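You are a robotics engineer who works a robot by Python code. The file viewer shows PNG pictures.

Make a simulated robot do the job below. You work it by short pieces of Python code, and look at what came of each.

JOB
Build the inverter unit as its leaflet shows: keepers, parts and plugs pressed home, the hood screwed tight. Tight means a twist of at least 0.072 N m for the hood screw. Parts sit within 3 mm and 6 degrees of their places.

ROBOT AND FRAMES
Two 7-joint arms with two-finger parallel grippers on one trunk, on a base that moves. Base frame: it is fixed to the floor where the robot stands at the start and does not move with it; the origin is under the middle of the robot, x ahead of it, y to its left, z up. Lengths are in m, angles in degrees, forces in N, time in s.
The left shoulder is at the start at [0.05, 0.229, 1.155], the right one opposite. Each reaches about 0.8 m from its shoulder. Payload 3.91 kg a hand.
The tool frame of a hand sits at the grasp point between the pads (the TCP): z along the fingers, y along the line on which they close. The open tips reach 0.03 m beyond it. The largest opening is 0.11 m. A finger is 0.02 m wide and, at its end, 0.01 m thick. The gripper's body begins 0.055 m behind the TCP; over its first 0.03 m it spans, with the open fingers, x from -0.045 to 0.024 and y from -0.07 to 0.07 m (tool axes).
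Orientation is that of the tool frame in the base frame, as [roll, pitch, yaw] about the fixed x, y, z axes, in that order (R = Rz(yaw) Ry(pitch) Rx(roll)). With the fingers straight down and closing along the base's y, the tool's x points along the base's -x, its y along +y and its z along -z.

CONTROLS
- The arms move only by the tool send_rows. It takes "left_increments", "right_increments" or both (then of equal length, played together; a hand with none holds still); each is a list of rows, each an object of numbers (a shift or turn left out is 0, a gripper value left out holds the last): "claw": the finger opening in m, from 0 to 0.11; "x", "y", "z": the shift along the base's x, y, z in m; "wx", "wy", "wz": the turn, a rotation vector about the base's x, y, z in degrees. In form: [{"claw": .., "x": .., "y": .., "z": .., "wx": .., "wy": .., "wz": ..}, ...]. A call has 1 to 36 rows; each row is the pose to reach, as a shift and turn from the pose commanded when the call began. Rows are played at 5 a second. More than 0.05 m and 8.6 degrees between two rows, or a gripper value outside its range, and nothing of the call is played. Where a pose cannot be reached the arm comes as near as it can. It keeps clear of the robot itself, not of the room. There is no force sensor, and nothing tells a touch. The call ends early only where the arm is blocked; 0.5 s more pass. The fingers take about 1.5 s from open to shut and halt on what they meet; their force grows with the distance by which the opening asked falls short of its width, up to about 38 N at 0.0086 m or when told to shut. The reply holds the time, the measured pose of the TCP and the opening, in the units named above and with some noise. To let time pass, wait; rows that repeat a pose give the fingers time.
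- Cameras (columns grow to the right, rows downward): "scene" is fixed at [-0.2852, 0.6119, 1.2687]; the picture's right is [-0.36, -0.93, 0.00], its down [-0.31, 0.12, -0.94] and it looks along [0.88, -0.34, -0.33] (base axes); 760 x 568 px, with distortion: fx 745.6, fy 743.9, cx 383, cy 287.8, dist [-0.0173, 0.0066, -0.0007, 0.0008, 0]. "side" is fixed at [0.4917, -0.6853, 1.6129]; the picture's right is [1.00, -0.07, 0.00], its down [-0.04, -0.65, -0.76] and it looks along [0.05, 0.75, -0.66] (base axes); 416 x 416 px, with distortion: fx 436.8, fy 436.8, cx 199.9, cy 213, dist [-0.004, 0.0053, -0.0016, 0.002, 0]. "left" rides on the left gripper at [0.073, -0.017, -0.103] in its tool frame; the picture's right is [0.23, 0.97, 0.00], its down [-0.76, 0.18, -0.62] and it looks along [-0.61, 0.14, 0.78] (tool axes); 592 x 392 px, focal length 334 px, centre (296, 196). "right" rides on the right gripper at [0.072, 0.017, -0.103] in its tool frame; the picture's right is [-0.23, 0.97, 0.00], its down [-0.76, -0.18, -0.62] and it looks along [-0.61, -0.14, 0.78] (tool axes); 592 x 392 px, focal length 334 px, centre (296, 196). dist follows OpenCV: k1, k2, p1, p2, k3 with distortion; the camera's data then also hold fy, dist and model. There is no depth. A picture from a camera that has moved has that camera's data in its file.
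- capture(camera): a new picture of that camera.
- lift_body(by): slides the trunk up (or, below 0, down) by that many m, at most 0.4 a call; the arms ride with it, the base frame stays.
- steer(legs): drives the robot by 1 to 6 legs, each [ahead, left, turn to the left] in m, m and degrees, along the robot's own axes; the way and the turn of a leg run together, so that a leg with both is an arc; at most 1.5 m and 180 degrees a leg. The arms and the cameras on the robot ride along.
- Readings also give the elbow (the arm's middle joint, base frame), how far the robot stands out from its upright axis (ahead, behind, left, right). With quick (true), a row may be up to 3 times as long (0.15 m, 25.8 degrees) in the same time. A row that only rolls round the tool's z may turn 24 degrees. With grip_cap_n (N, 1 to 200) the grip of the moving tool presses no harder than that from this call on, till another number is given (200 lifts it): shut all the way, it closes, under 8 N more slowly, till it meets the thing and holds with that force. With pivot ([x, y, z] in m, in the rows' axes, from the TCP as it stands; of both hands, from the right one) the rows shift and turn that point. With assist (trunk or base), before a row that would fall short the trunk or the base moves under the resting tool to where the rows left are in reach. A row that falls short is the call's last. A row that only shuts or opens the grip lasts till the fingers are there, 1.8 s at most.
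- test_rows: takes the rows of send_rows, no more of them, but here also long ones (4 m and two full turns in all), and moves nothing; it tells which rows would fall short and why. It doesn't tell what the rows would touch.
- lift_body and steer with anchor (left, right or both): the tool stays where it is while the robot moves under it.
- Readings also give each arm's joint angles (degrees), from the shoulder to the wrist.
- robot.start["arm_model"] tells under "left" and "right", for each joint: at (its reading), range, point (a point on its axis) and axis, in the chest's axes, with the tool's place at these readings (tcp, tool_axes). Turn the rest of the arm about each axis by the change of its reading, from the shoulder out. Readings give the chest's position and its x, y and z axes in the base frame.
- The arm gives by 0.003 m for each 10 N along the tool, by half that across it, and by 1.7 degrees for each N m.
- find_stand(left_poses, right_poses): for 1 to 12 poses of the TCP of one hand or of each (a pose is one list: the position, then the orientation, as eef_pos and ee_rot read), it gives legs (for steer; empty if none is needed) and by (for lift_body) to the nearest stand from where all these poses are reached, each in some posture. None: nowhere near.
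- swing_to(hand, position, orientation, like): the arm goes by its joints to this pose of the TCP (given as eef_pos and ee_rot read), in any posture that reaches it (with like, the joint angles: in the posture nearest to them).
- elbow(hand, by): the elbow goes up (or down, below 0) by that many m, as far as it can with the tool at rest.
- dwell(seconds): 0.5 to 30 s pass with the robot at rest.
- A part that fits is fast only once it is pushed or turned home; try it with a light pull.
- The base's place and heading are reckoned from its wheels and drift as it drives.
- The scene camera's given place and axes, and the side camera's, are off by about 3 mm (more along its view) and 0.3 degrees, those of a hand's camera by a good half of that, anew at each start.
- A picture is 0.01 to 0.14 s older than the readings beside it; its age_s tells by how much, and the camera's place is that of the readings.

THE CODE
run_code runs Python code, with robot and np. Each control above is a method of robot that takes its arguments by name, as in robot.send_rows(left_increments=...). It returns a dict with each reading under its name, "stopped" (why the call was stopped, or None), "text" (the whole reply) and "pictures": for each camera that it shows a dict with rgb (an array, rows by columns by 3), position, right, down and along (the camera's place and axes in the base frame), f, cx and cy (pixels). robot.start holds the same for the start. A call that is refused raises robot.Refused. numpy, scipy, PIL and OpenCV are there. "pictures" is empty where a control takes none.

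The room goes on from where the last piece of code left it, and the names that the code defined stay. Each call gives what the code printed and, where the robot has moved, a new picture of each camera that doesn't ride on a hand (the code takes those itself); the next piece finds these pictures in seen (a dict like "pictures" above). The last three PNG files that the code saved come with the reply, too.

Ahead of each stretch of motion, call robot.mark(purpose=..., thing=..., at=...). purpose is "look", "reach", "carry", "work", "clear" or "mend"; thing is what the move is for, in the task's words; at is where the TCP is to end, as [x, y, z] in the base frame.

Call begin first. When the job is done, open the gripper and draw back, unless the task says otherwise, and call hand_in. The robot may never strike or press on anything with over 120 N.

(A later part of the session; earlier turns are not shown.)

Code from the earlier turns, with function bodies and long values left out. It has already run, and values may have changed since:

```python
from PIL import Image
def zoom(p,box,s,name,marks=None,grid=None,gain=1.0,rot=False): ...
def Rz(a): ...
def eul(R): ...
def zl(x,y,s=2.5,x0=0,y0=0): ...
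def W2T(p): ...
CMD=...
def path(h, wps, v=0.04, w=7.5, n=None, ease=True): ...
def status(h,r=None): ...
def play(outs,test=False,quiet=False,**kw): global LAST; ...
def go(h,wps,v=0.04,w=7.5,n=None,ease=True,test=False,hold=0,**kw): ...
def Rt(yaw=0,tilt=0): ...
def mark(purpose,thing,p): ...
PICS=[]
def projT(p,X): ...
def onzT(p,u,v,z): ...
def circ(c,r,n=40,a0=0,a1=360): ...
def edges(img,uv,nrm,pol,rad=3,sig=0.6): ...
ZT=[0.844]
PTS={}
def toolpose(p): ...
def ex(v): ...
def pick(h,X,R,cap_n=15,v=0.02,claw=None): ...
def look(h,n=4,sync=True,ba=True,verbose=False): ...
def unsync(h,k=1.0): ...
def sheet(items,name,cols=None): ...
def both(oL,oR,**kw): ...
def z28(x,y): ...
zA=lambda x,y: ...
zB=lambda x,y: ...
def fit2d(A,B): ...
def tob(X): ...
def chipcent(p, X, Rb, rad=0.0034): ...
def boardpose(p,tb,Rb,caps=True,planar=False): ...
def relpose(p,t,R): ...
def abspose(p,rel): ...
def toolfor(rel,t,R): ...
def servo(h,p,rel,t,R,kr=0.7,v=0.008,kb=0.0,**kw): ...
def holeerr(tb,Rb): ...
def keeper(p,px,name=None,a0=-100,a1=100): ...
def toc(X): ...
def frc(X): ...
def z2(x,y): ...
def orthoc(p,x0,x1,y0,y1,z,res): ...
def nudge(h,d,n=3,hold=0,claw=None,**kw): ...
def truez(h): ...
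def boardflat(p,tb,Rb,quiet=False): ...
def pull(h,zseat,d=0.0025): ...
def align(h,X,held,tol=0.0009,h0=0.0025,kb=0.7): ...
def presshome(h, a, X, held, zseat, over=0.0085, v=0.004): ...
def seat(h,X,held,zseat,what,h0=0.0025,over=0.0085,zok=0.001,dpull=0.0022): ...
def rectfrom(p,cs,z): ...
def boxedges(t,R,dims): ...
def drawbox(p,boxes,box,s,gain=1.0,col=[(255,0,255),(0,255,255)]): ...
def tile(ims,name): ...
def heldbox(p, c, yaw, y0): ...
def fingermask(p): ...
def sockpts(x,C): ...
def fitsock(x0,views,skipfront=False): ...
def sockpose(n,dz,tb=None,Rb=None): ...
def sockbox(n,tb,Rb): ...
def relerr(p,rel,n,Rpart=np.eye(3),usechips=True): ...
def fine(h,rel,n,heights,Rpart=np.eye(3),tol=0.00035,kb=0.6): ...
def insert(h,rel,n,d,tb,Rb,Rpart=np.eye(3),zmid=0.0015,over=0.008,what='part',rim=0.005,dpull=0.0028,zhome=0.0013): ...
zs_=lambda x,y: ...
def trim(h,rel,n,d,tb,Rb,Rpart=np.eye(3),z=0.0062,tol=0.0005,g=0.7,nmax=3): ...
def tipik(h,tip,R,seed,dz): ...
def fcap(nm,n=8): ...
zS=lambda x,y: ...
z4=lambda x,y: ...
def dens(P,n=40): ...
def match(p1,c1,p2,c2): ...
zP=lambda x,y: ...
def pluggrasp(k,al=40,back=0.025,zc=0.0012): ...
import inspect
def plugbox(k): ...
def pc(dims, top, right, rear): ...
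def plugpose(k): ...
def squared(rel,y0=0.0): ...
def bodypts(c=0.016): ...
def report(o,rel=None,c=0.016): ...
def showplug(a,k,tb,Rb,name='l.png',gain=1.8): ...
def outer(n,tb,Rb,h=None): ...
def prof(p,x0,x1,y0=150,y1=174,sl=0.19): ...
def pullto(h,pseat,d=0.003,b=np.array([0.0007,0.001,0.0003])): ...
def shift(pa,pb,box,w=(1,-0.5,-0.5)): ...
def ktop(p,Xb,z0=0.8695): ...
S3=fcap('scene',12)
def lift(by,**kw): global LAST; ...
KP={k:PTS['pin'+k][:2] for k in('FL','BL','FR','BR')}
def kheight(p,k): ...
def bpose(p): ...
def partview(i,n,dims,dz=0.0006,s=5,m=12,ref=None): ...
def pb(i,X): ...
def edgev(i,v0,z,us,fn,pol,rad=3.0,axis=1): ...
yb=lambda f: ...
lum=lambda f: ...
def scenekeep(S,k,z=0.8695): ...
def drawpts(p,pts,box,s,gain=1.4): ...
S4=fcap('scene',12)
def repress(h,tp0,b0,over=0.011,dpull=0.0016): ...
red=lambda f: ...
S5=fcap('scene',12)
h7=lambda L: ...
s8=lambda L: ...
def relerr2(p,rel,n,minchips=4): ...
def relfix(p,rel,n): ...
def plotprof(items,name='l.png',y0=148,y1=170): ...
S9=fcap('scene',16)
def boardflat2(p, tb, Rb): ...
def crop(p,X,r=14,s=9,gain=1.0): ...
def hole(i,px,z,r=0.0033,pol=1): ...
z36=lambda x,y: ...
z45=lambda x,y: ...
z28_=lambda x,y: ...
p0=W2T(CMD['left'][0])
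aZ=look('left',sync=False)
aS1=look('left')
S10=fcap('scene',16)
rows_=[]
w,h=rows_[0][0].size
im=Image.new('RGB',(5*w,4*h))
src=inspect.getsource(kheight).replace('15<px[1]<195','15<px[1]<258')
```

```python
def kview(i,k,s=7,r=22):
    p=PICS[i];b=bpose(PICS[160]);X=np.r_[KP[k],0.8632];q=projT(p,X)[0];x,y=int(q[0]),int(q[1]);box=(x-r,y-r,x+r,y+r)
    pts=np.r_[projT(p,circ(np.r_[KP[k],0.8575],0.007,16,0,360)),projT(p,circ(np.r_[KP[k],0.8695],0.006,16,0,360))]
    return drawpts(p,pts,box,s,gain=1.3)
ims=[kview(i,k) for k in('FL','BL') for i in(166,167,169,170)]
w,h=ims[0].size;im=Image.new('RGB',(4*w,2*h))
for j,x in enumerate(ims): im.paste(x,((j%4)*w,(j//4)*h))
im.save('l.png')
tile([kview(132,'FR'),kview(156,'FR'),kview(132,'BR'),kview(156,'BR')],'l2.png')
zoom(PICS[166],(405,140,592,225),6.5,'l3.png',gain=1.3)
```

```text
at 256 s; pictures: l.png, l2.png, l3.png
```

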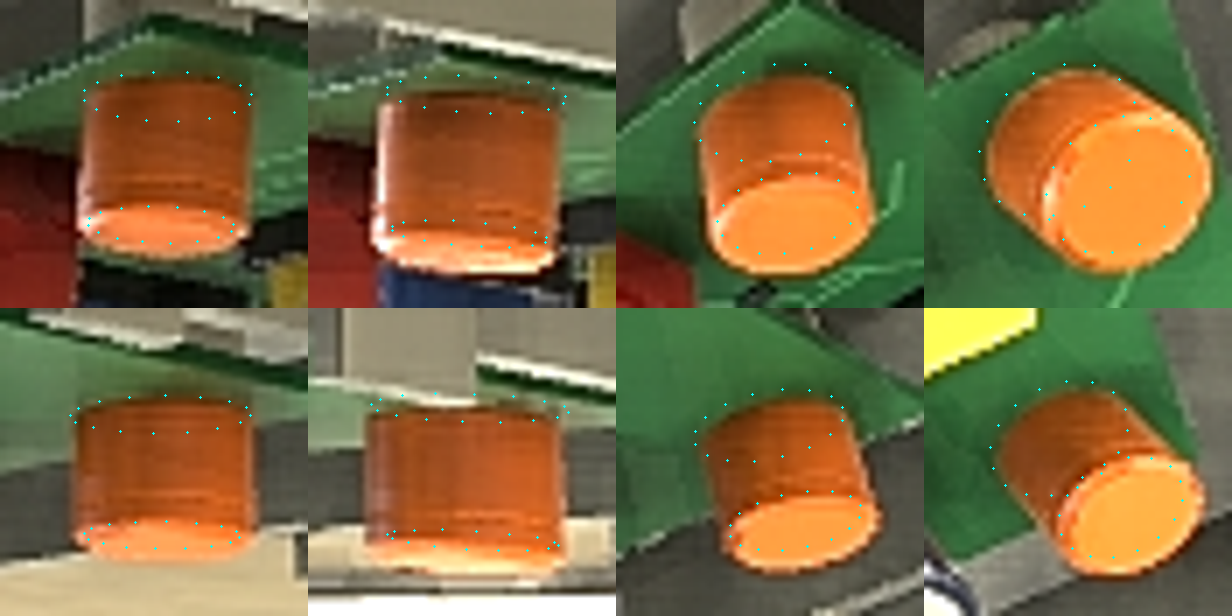

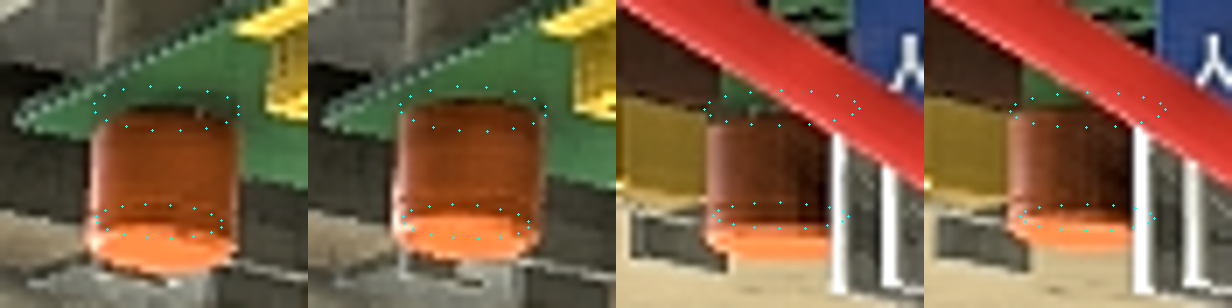

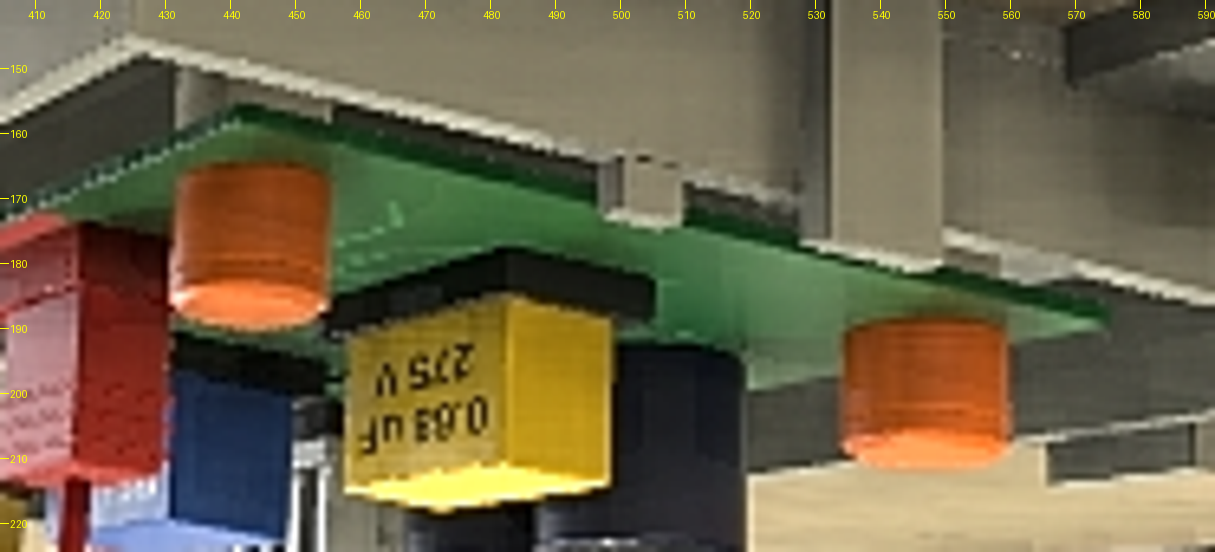

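```python
HC=np.array([0.6491,-0.2114,ZT[0]]);Hy=-0.6
GH=np.array([0.6487,-0.2116,ZT[0]+0.0295+0.0022+0.030])
mark('reach','hood',GH)
unsync('right')
go('right',[(GH+[0.0005,0.004,0.018],Rt(-90.6,0),0.024),(GH+[0.0008,0,-0.0006],Rt(-90.6,0),0.024)],v=0.018)
a=look('right')
def hoodboxes(t,R): return [(t,R,(0.0965,0.2,0.0295)),(t+R@[-0.0004,0,0.0295],R,(0.0112,0.06,0.013))]
drawbox(a,hoodboxes(HC,Rz(Hy)),(100,0,500,260),3).save('r.png')
```

```text
right t=258.0 meas(T)=[ 0.6498 -0.211   0.9022] cmd(T)=[ 0.6495 -0.2116  0.901 ] err_mm=[0.3 0.6 1.2] rot_err=[0.  0.  0.2] grip=0.0233 q=[81.8, 45.5, -114.4, 108.7, -106.6, 63.7, -20.8] chestz=1.2715
pic 180 right specks (47, 44, array([ 0.3, -0.5])) tool(T) [ 0.6505 -0.2114  0.9024] -cmd [1.  0.2 1.4] bias [1.  0.2 1.4] rot-cmd [-0.06 -0.01  0.17] ZT 0.8399
at 258 s; pictures: scene, side, r.png
```

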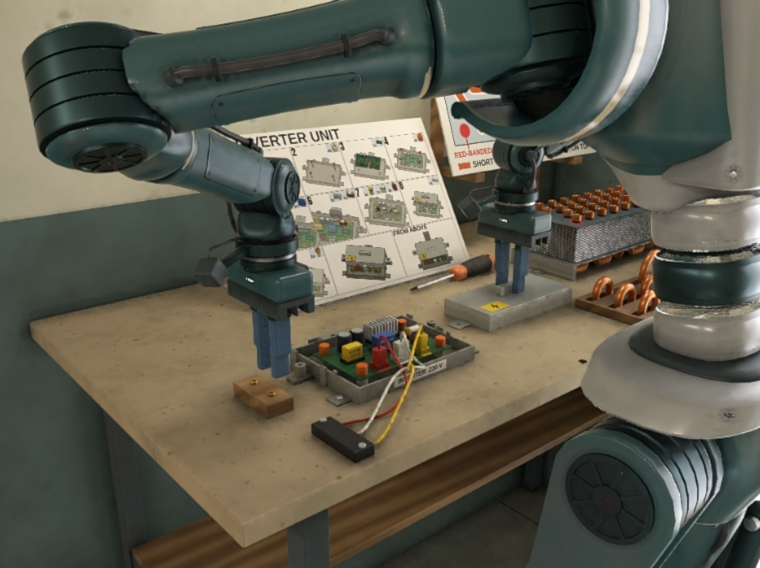

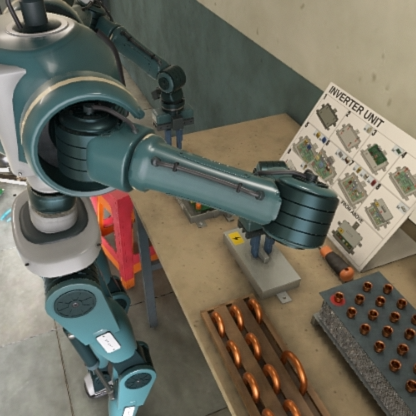

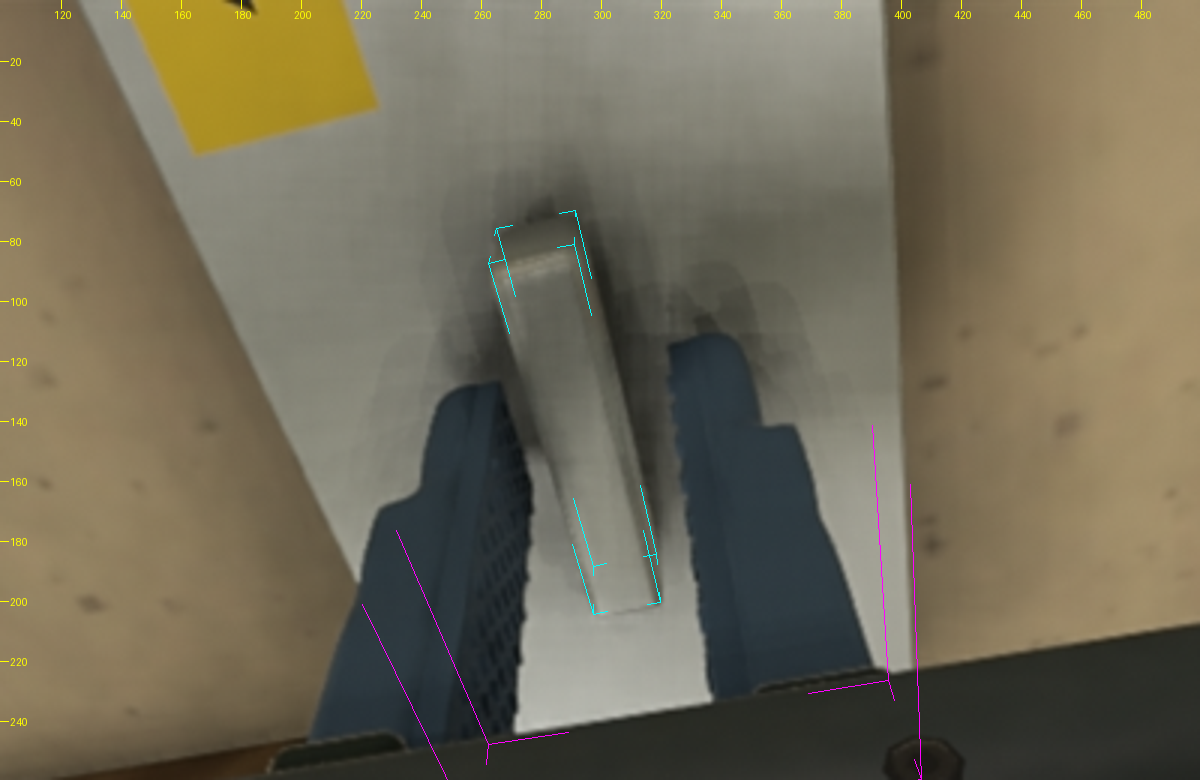

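```python
aH3=a
pick('right',[0.6490,-0.2115,0.9018],None,cap_n=38)
a=look('right')
def hoodedges(p,t,R):
    # top front and back edges, and the label's corners give the pose in the plane
    f=p['rgb'].astype(float);img=f[...,0]-f[...,2];out=[]
    for sx,ys in((-1,np.linspace(-0.025,0.06,24)),(1,np.linspace(-0.05,0.04,24))):
        X=np.array([[sx*0.04825,y,0.0295] for y in ys]);px=projT(p,t+X@R.T);tg=projT(p,t+(X+[0,1e-3,0])@R.T)-px
        nr=np.c_[tg[:,1],-tg[:,0]];nr/=np.linalg.norm(nr,axis=1)[:,None];nr*=np.sign((nr*(projT(p,t+(X+[sx*1e-3,0,0])@R.T)-px)).sum(1))[:,None]
        ok=(px[:,1]>4)&(px[:,1]<(175 if sx<0 else 212));e,st=edges(img,px[ok],nr[ok],1,4.5)
        Q=np.array([R.T@(onzT(p,*x,t[2]+0.0295)-t) for x in e]);c=np.polyfit(Q[:,1],Q[:,0],1);out.append(c)
        print('edge',sx,'x0 %.2f'%(c[1]*1000),'yaw %.2f'%(-np.degrees(c[0])),'sd %.2f'%(np.std(Q[:,0]-np.polyval(c,Q[:,1]))*1000))
    return out
e0=hoodedges(aH3,HC,Rz(Hy));e1=hoodedges(a,HC,Rz(Hy))
print('label shift px',shift(aH3,a,(150,20,235,62),(0.5,0.5,-1)))
drawbox(a,hoodboxes(HC,Rz(Hy)),(100,0,500,260),3).save('r.png')
```

```text
right t=258.7 meas(T)=[ 0.6483 -0.212   0.9024] cmd(T)=[ 0.649  -0.2115  0.9018] err_mm=[-0.7 -0.5  0.6] rot_err=[-0.1  0.   0.2] grip=0.0116 q=[81.8, 45.6, -114.5, 109.0, -106.8, 63.7, -20.6] chestz=1.2715
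pic 181 right specks (47, 44, array([ 0.2, -0.4])) tool(T) [ 0.6489 -0.2113  0.9024] -cmd [-0.1  0.2  0.6] bias [0.9 0.4 2. ] rot-cmd [-0.14 -0.02  0.21] ZT 0.8399
edge -1 x0 -47.67 yaw 0.06 sd 0.08
edge 1 x0 47.55 yaw 0.07 sd 0.14
edge -1 x0 -47.57 yaw 0.02 sd 0.08
edge 1 x0 47.66 yaw 0.13 sd 0.16
label shift px [ 3.91 -1.09]
at 259 s; pictures: scene, side, r.png
```

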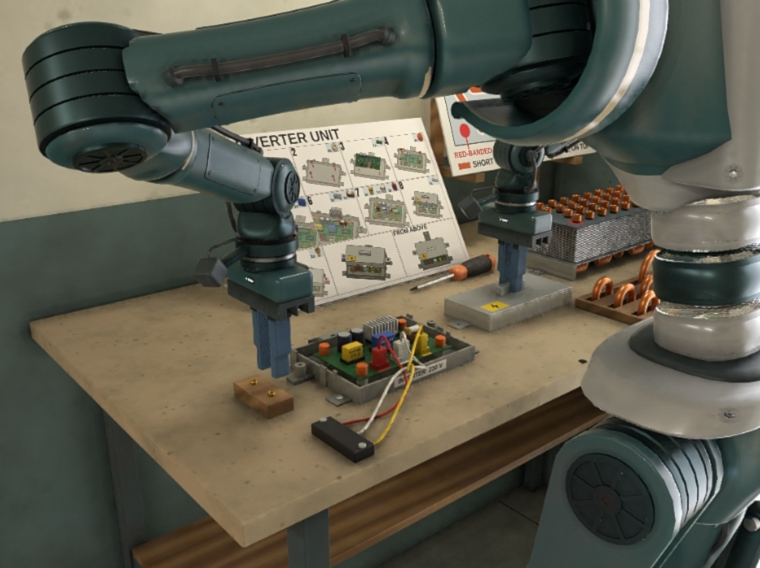

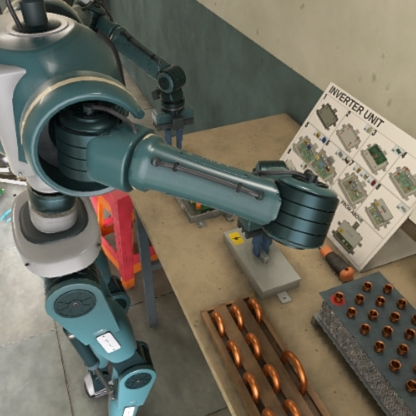

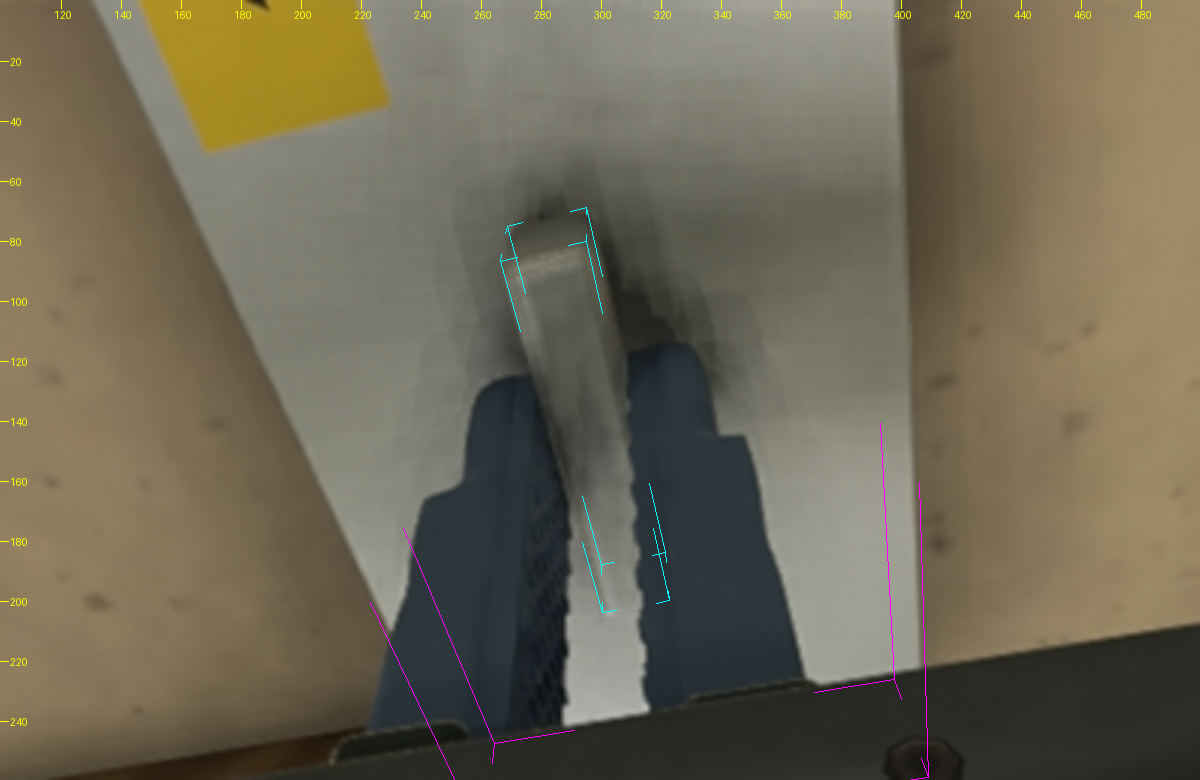

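```python
RELH=relpose(a,HC+[0.00005,0,0],Rz(-0.53));aH4=a
bL,bR=PTS['bossL'],PTS['bossR'];HT=(bL+bR)/2;HT[2]=ZT[0]+0.022;HTy=np.degrees(np.arctan2(-(bL-bR)[0],(bL-bR)[1]));print(HT,HTy,RELH[0])
tH,RH=toolfor(RELH,HT,Rz(HTy));RH=Rz(-0.15)@RH
mark('carry','hood',tH)
unsync('right');p0=W2T(CMD['right'][0])
o=path('right',[(p0+[0.001,0.004,0.035],None,None),([0.655,-0.16,0.957],None,None),([0.656,0.05,0.958],RH,None),(tH+[0.001,0,0.027],RH,None),(tH+[0.0005,0,0.0135],RH,None)],v=0.035)
for p,R,_ in o: print(W2T(p+R@RELH[0]).round(4))
r_=play({'right':o},test=True)
```

```text
[0.6523 0.0759 0.8619] -0.4633360227437902 [0.0001 0.0002 0.0625]
[ 0.6483 -0.2112  0.8507]
[ 0.6496 -0.206   0.8759]
[ 0.654  -0.1765  0.8918]
[ 0.6554 -0.144   0.8947]
[ 0.6557 -0.1124  0.8949]
[ 0.6559 -0.0801  0.8952]
[ 0.656  -0.0473  0.8953]
[ 0.6561 -0.0144  0.8954]
[0.6562 0.0182 0.8955]
[0.6562 0.0501 0.8955]
[0.6531 0.0759 0.8873]
[0.6528 0.0759 0.8754]
every row is in reach
at 259 s; pictures: scene, side
```

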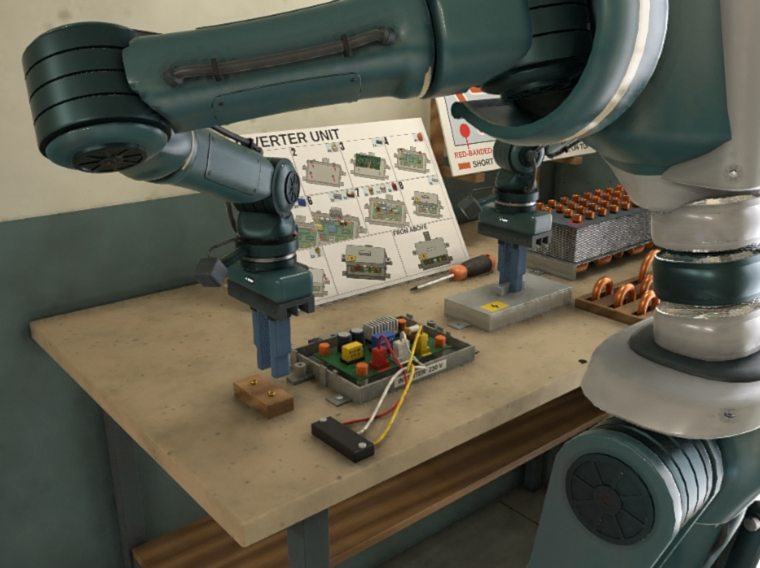

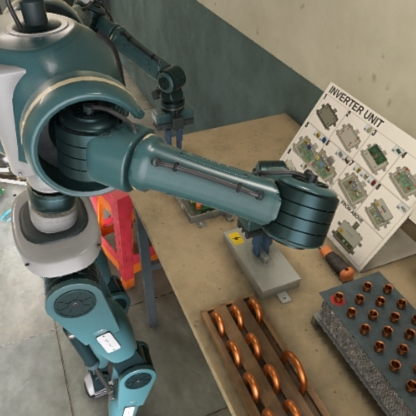

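```python
import inspect
for p,R,c in o:
    print(np.round(W2T(p),4), np.round(abspose(W2T(p),R,RELH)[0],4) if False else '', c)
print(RELH)
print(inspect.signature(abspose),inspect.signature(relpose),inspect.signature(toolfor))
r=play({'right':o},test=True); print(r['text'][:600])
```

```text
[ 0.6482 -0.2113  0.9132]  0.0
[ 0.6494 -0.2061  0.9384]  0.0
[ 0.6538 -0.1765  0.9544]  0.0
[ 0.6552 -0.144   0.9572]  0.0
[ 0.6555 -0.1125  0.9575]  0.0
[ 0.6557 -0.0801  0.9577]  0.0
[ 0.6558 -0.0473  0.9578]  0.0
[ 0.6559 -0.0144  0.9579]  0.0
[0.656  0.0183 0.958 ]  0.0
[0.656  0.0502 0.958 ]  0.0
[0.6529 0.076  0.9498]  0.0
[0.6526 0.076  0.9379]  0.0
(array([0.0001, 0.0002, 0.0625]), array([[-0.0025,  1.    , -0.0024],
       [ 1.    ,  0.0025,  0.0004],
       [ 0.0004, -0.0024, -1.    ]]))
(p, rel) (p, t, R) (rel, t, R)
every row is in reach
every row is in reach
at 259 s; pictures: scene, side
```

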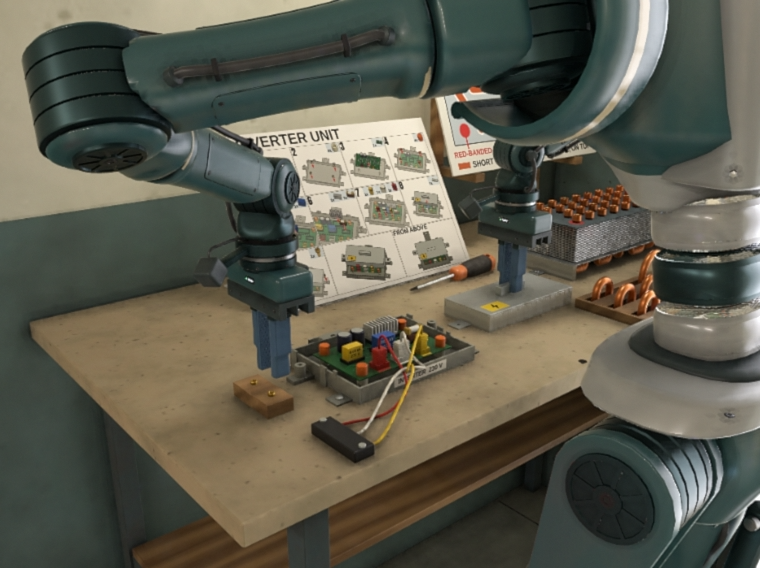

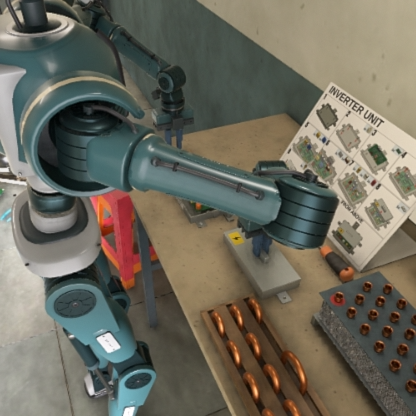

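```python
r=play({'right':o})
status('right')
aH5=look('right')
print(len(PICS)-1)
from PIL import Image
Image.fromarray(aH5['rgb']).resize((1184,784)).save('r.png')
```

```text
right t=261.5 meas(T)=[0.6534 0.0731 0.9394] cmd(T)=[0.6526 0.076  0.9379] err_mm=[ 0.8 -2.9  1.5] rot_err=[0.14 0.02 0.07] grip=0.0115 q=[81.0, -2.5, -105.6, 80.8, -96.8, 73.7, -3.7] chestz=1.2685
pic 182 right specks (47, 42, array([-0.3,  0.6])) tool(T) [0.6531 0.0735 0.9387] -cmd [ 0.5 -2.5  0.8] bias [ 0.5 -2.5  0.8] rot-cmd [ 0.11 -0.02  0.08] ZT 0.8399
182
at 262 s; pictures: scene, side, r.png
```

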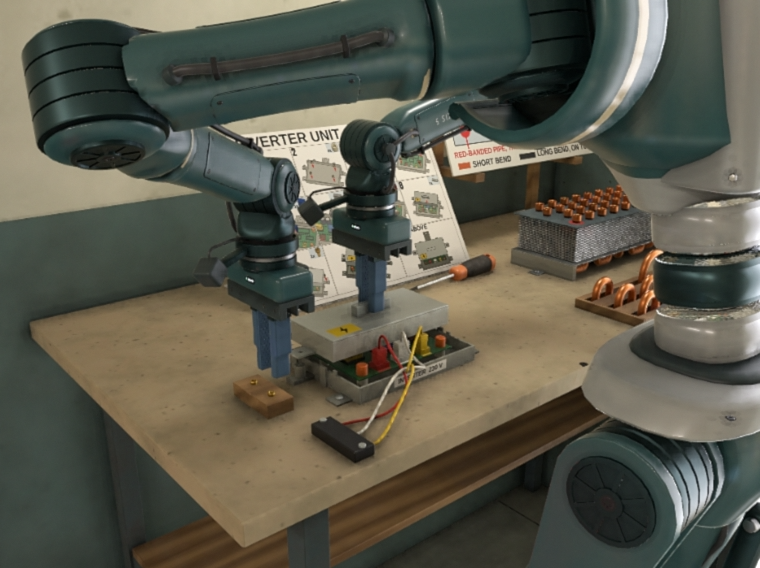

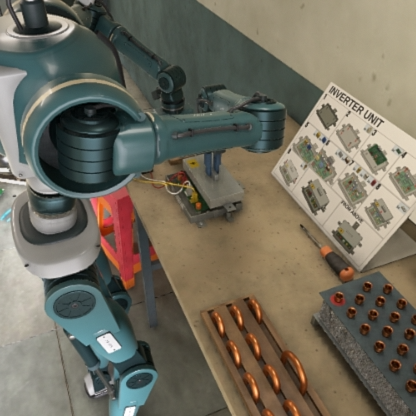

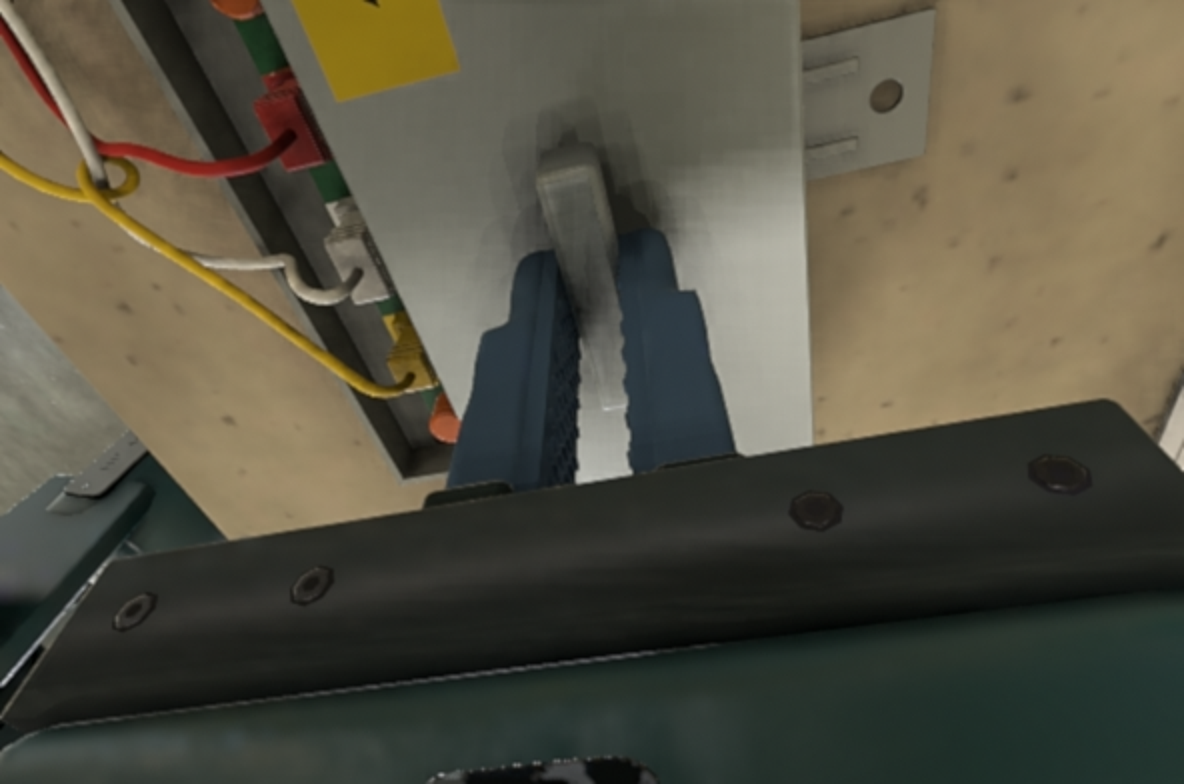

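```python
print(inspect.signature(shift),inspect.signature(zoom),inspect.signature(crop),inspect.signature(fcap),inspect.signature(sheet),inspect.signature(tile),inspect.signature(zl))
for box in [(140,0,240,60),(260,60,320,130)]:
    print(box, shift(aH4,aH5,box))
sc=fcap('scene',8); sd=fcap('side',8)
def zs(p,box,s,name,gain=1.0):
    a=np.clip(np.asarray(p['rgb']).astype(float)*gain,0,255).astype(np.uint8)
    im=Image.fromarray(a).crop(box); im=im.resize((int(im.width*s),int(im.height*s)),Image.BICUBIC); im.save(name); return im
zs(sc,(270,270,490,420),5,'a.png',1.3)
zs(sd,(160,140,260,235),9,'b.png',1.2)
```

```text
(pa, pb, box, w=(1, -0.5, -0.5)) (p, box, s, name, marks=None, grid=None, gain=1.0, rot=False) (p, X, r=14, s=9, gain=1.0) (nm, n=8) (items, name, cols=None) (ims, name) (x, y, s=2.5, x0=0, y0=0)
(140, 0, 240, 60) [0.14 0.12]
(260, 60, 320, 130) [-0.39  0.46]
at 262 s; pictures: a.png, b.png
```

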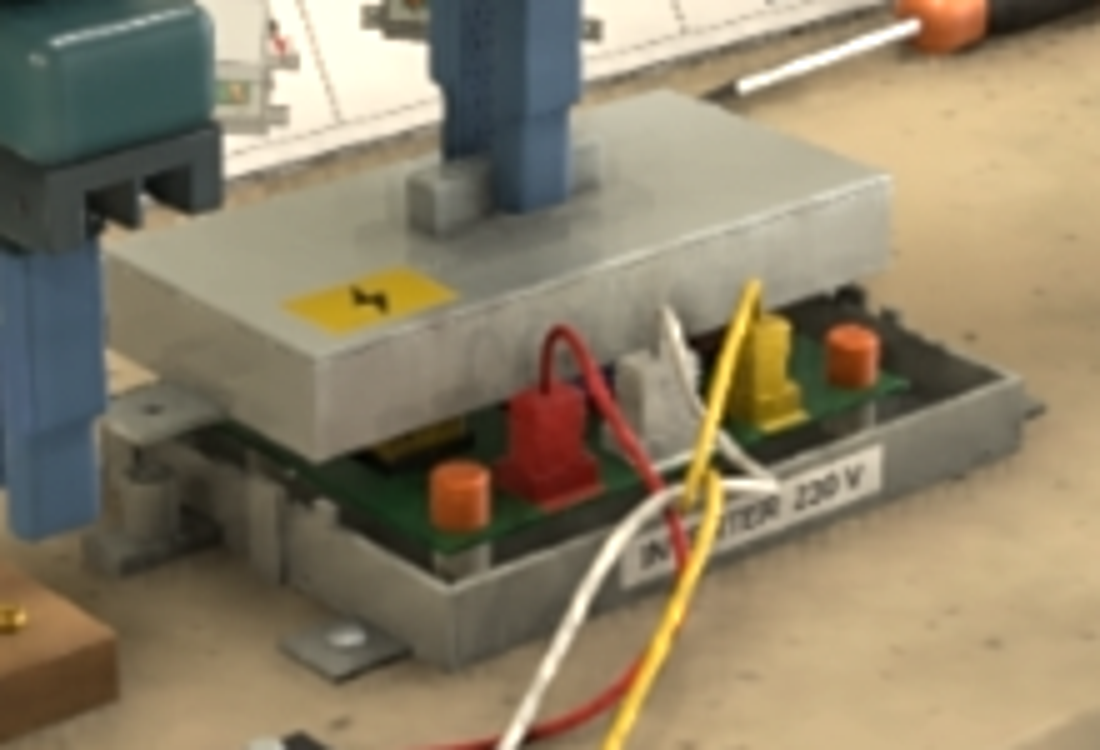

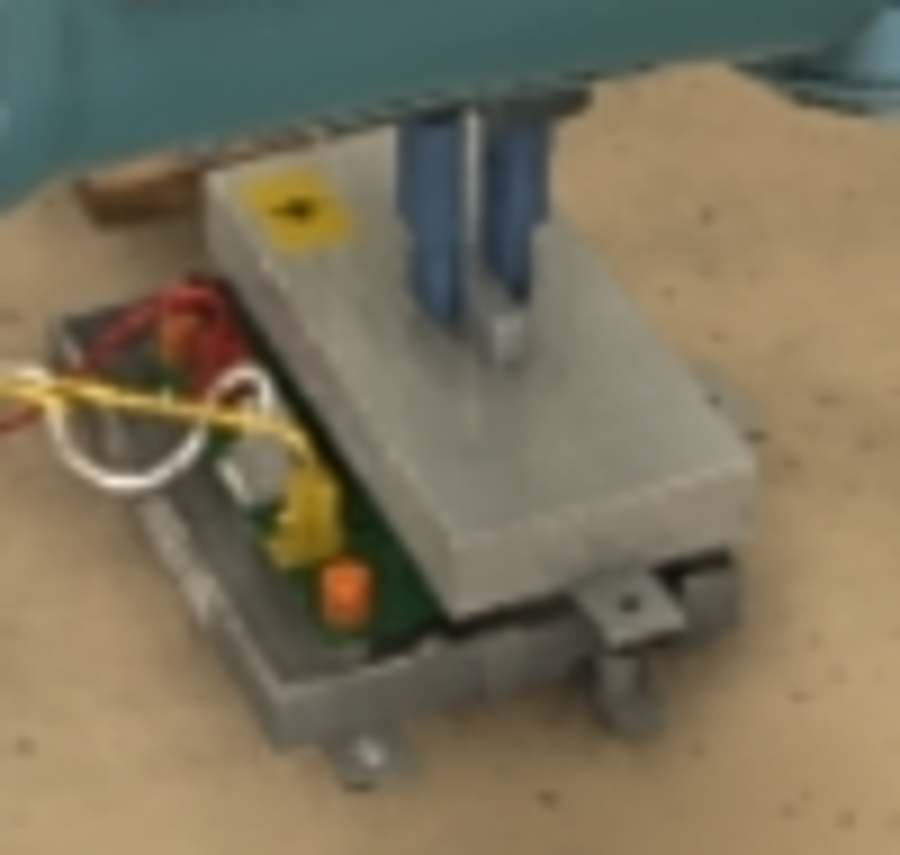

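```python
o=path('right',[(tH+np.array([0,0,0.0115]),RH,None)],n=3)
for p,R,c in o: print(W2T(p))
r=play({'right':o})
aH6=look('right')
t,R=toolpose(aH6) if True else None
print(t, eul(R) if False else '')
print(abspose(aH6,RELH))
sc=fcap('scene',8); sd=fcap('side',8)
zs(sc,(270,270,490,420),5,'a.png',1.3)
zs(sd,(160,140,260,235),9,'b.png',1.2)
```

```text
[0.6529 0.074  0.9381]
[0.6523 0.0754 0.9365]
[0.6521 0.076  0.9359]
right t=262.6 meas(T)=[0.6515 0.0777 0.9371] cmd(T)=[0.6521 0.076  0.9359] err_mm=[-0.6  1.7  1.2] rot_err=[0.04 0.02 0.07] grip=0.0115 q=[80.7, -3.3, -105.7, 80.0, -96.9, 73.7, -3.6] chestz=1.2685
pic 183 right specks (43, 37, array([ 0.1, -0. ])) tool(T) [0.6516 0.078  0.9367] -cmd [-0.4  2.   0.8] bias [ 0.1 -0.5  1.5] rot-cmd [0.03 0.02 0.07] ZT 0.8399
[0.6516 0.078  0.9367] 
(array([0.6518, 0.0779, 0.8742]), array([[ 1.    ,  0.0095,  0.0004],
       [-0.0095,  1.    , -0.0005],
       [-0.0004,  0.0005,  1.    ]]))
at 263 s; pictures: scene, side, a.png, b.png
```

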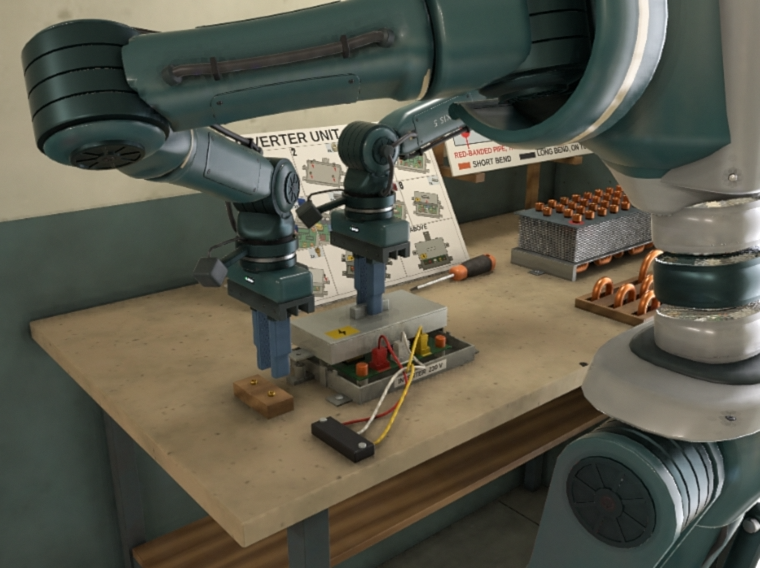

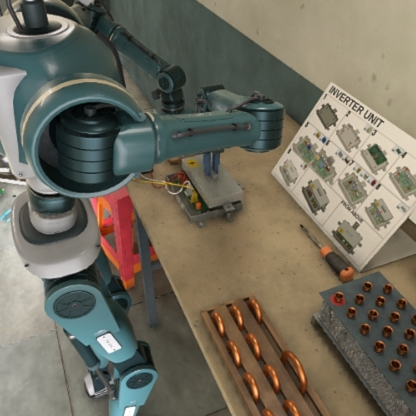

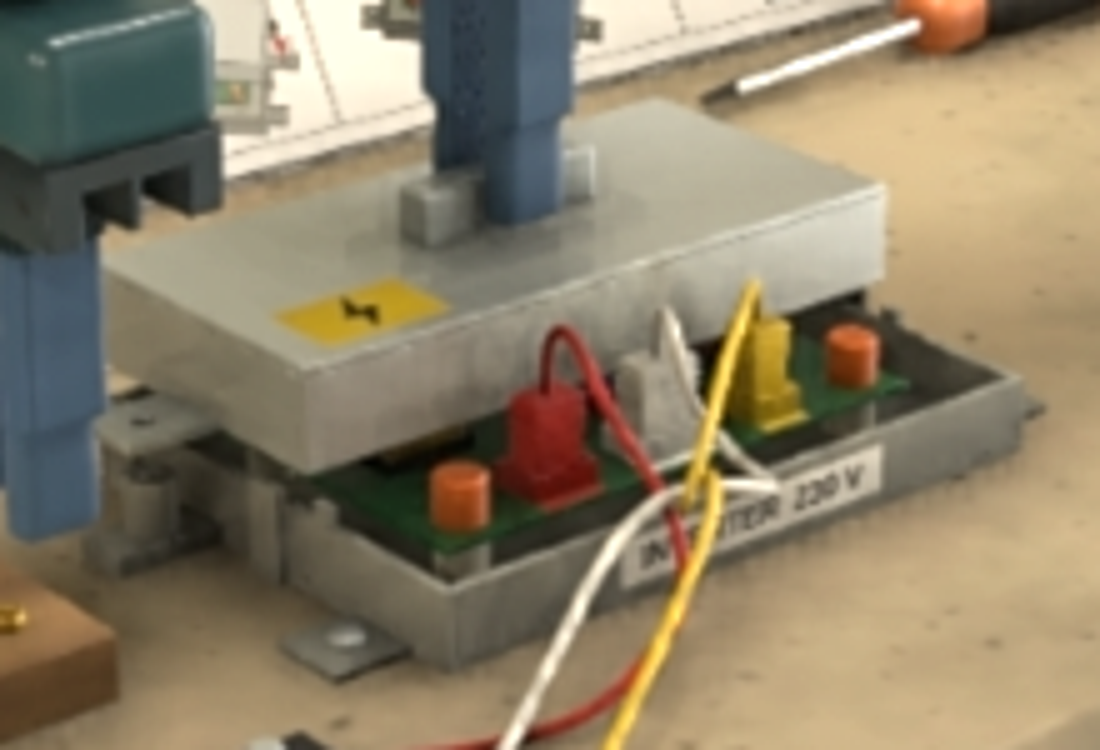

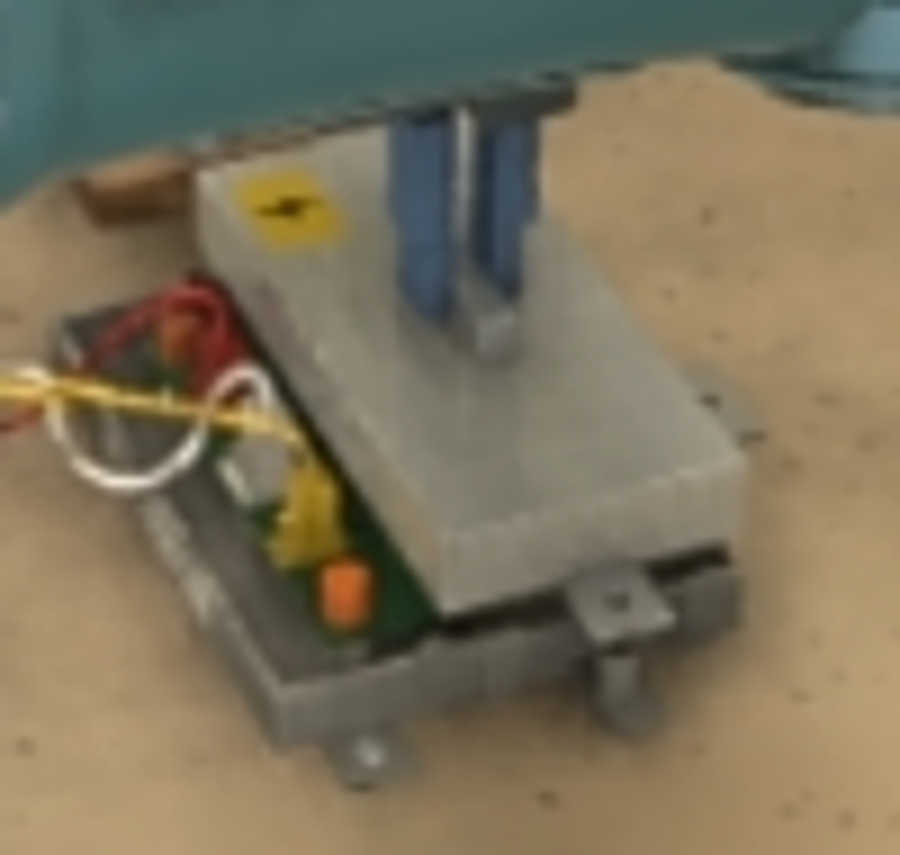

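```python
o=path('right',[(tH+np.array([0.0001,-0.0002,0.0095]),RH,None)],n=3)
r=play({'right':o})
aH7=look('right')
print(abspose(aH7,RELH))
sc=fcap('scene',8); sd=fcap('side',8)
zs(sc,(270,310,370,410),9,'a.png',1.5)
zs(sd,(190,175,260,235),12,'b.png',1.3)
```

```text
right t=263.3 meas(T)=[0.6509 0.0744 0.9342] cmd(T)=[0.6522 0.0758 0.9339] err_mm=[-1.3 -1.4  0.3] rot_err=[0.14 0.02 0.07] grip=0.0115 q=[80.4, -3.1, -105.9, 80.0, -97.1, 73.4, -3.7] chestz=1.2685
pic 184 right specks (42, 37, array([0.3, 1.2])) tool(T) [0.652  0.0762 0.9335] -cmd [-0.2  0.5 -0.5] bias [-0.1 -0.1  1.1] rot-cmd [0.11 0.03 0.08] ZT 0.8399
(array([0.6522, 0.0763, 0.8709]), array([[ 1.    ,  0.0093,  0.0004],
       [-0.0093,  1.    , -0.0019],
       [-0.0005,  0.0019,  1.    ]]))
at 263 s; pictures: scene, side, a.png, b.png
```

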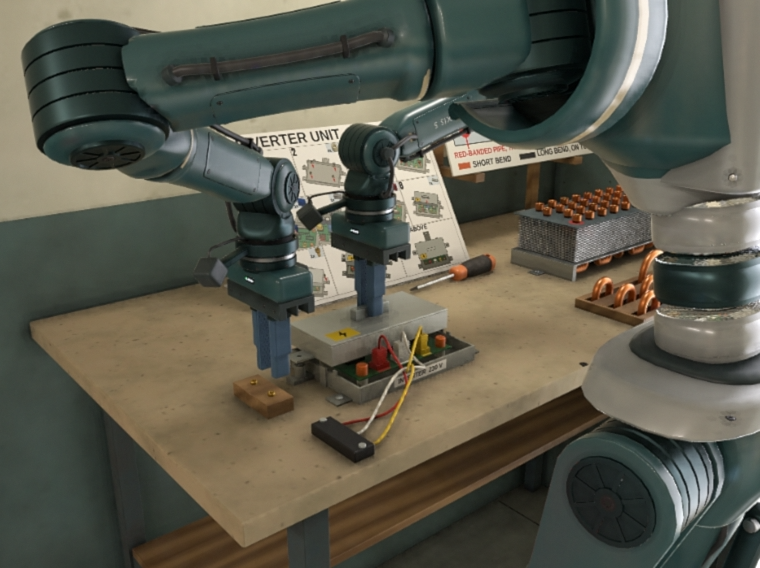

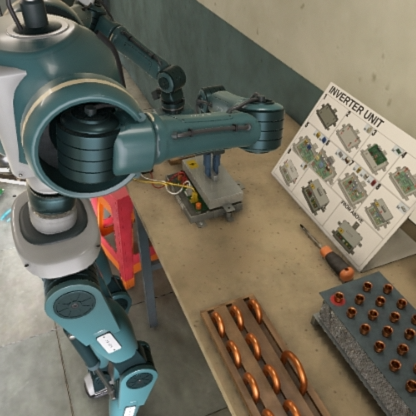

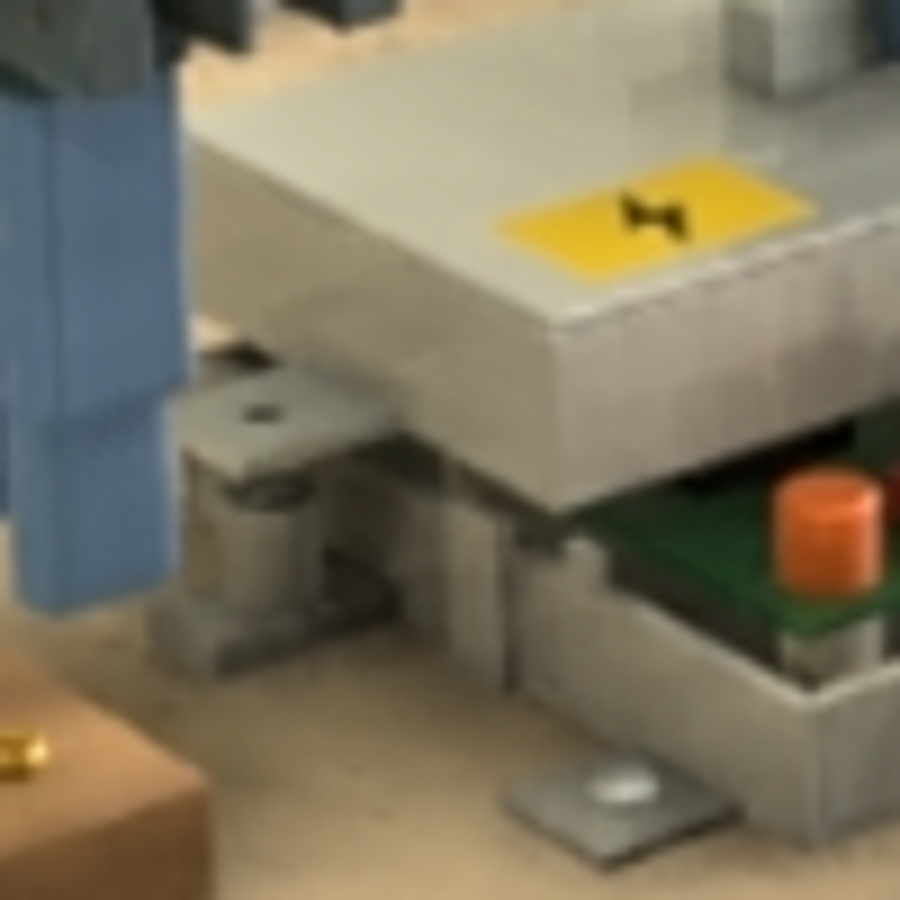

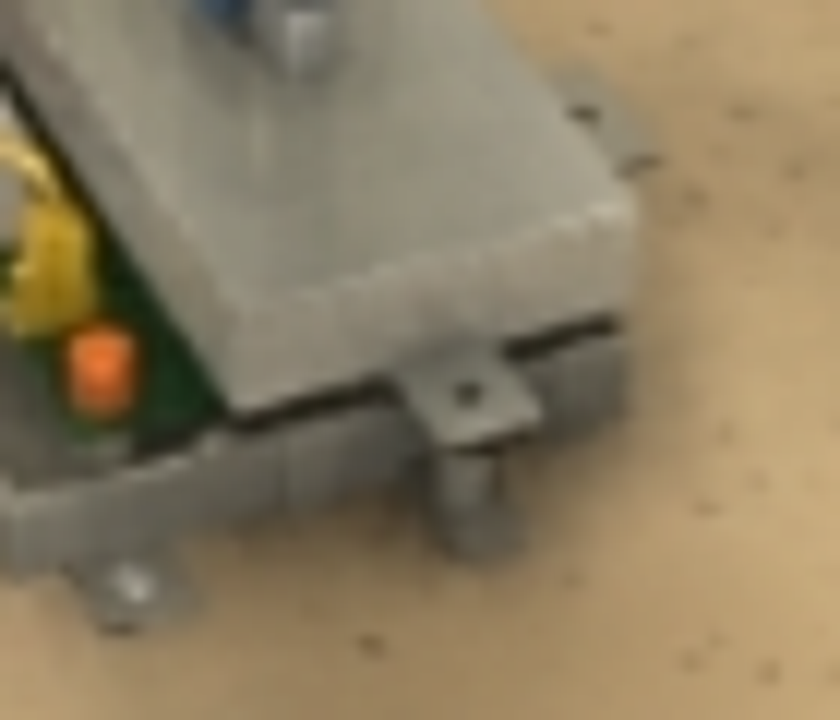

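```python
o=path('right',[(tH+np.array([0.0001,-0.0001,-0.0006]),RH,None)],n=5)
r=play({'right':o})
aH8=look('right',sync=False)
print(abspose(aH8,RELH))
for box in [(140,0,240,60),(260,60,320,130)]:
    print(box, shift(aH4,aH8,box))
sc=fcap('scene',8); sd=fcap('side',8)
zs(sc,(270,270,490,420),5,'a.png',1.4)
zs(sd,(170,150,260,235),9,'b.png',1.3)
Image.fromarray(aH8['rgb']).resize((1184,784)).save('r.png')
```

```text
right t=264.6 meas(T)=[0.6531 0.0751 0.9246] cmd(T)=[0.6522 0.0759 0.9238] err_mm=[ 1.  -0.8  0.8] rot_err=[0.14 0.02 0.07] grip=0.0115 q=[79.5, -3.3, -106.6, 79.2, -97.7, 72.6, -4.1] chestz=1.2685
pic 185 right specks (39, 32, array([-0.4, -0.1])) tool(T) [0.6524 0.0757 0.9244] -cmd [ 0.2 -0.2  0.6] bias [ 0.2 -0.3  1.7] rot-cmd [0.04 0.05 0.05] ZT 0.8399
(array([0.6526, 0.0756, 0.8619]), array([[ 1.    ,  0.0098,  0.0008],
       [-0.0098,  1.    , -0.0007],
       [-0.0008,  0.0007,  1.    ]]))
(140, 0, 240, 60) [0.08 0.21]
(260, 60, 320, 130) [-0.42  0.56]
at 265 s; pictures: scene, side, a.png, b.png, r.png
```

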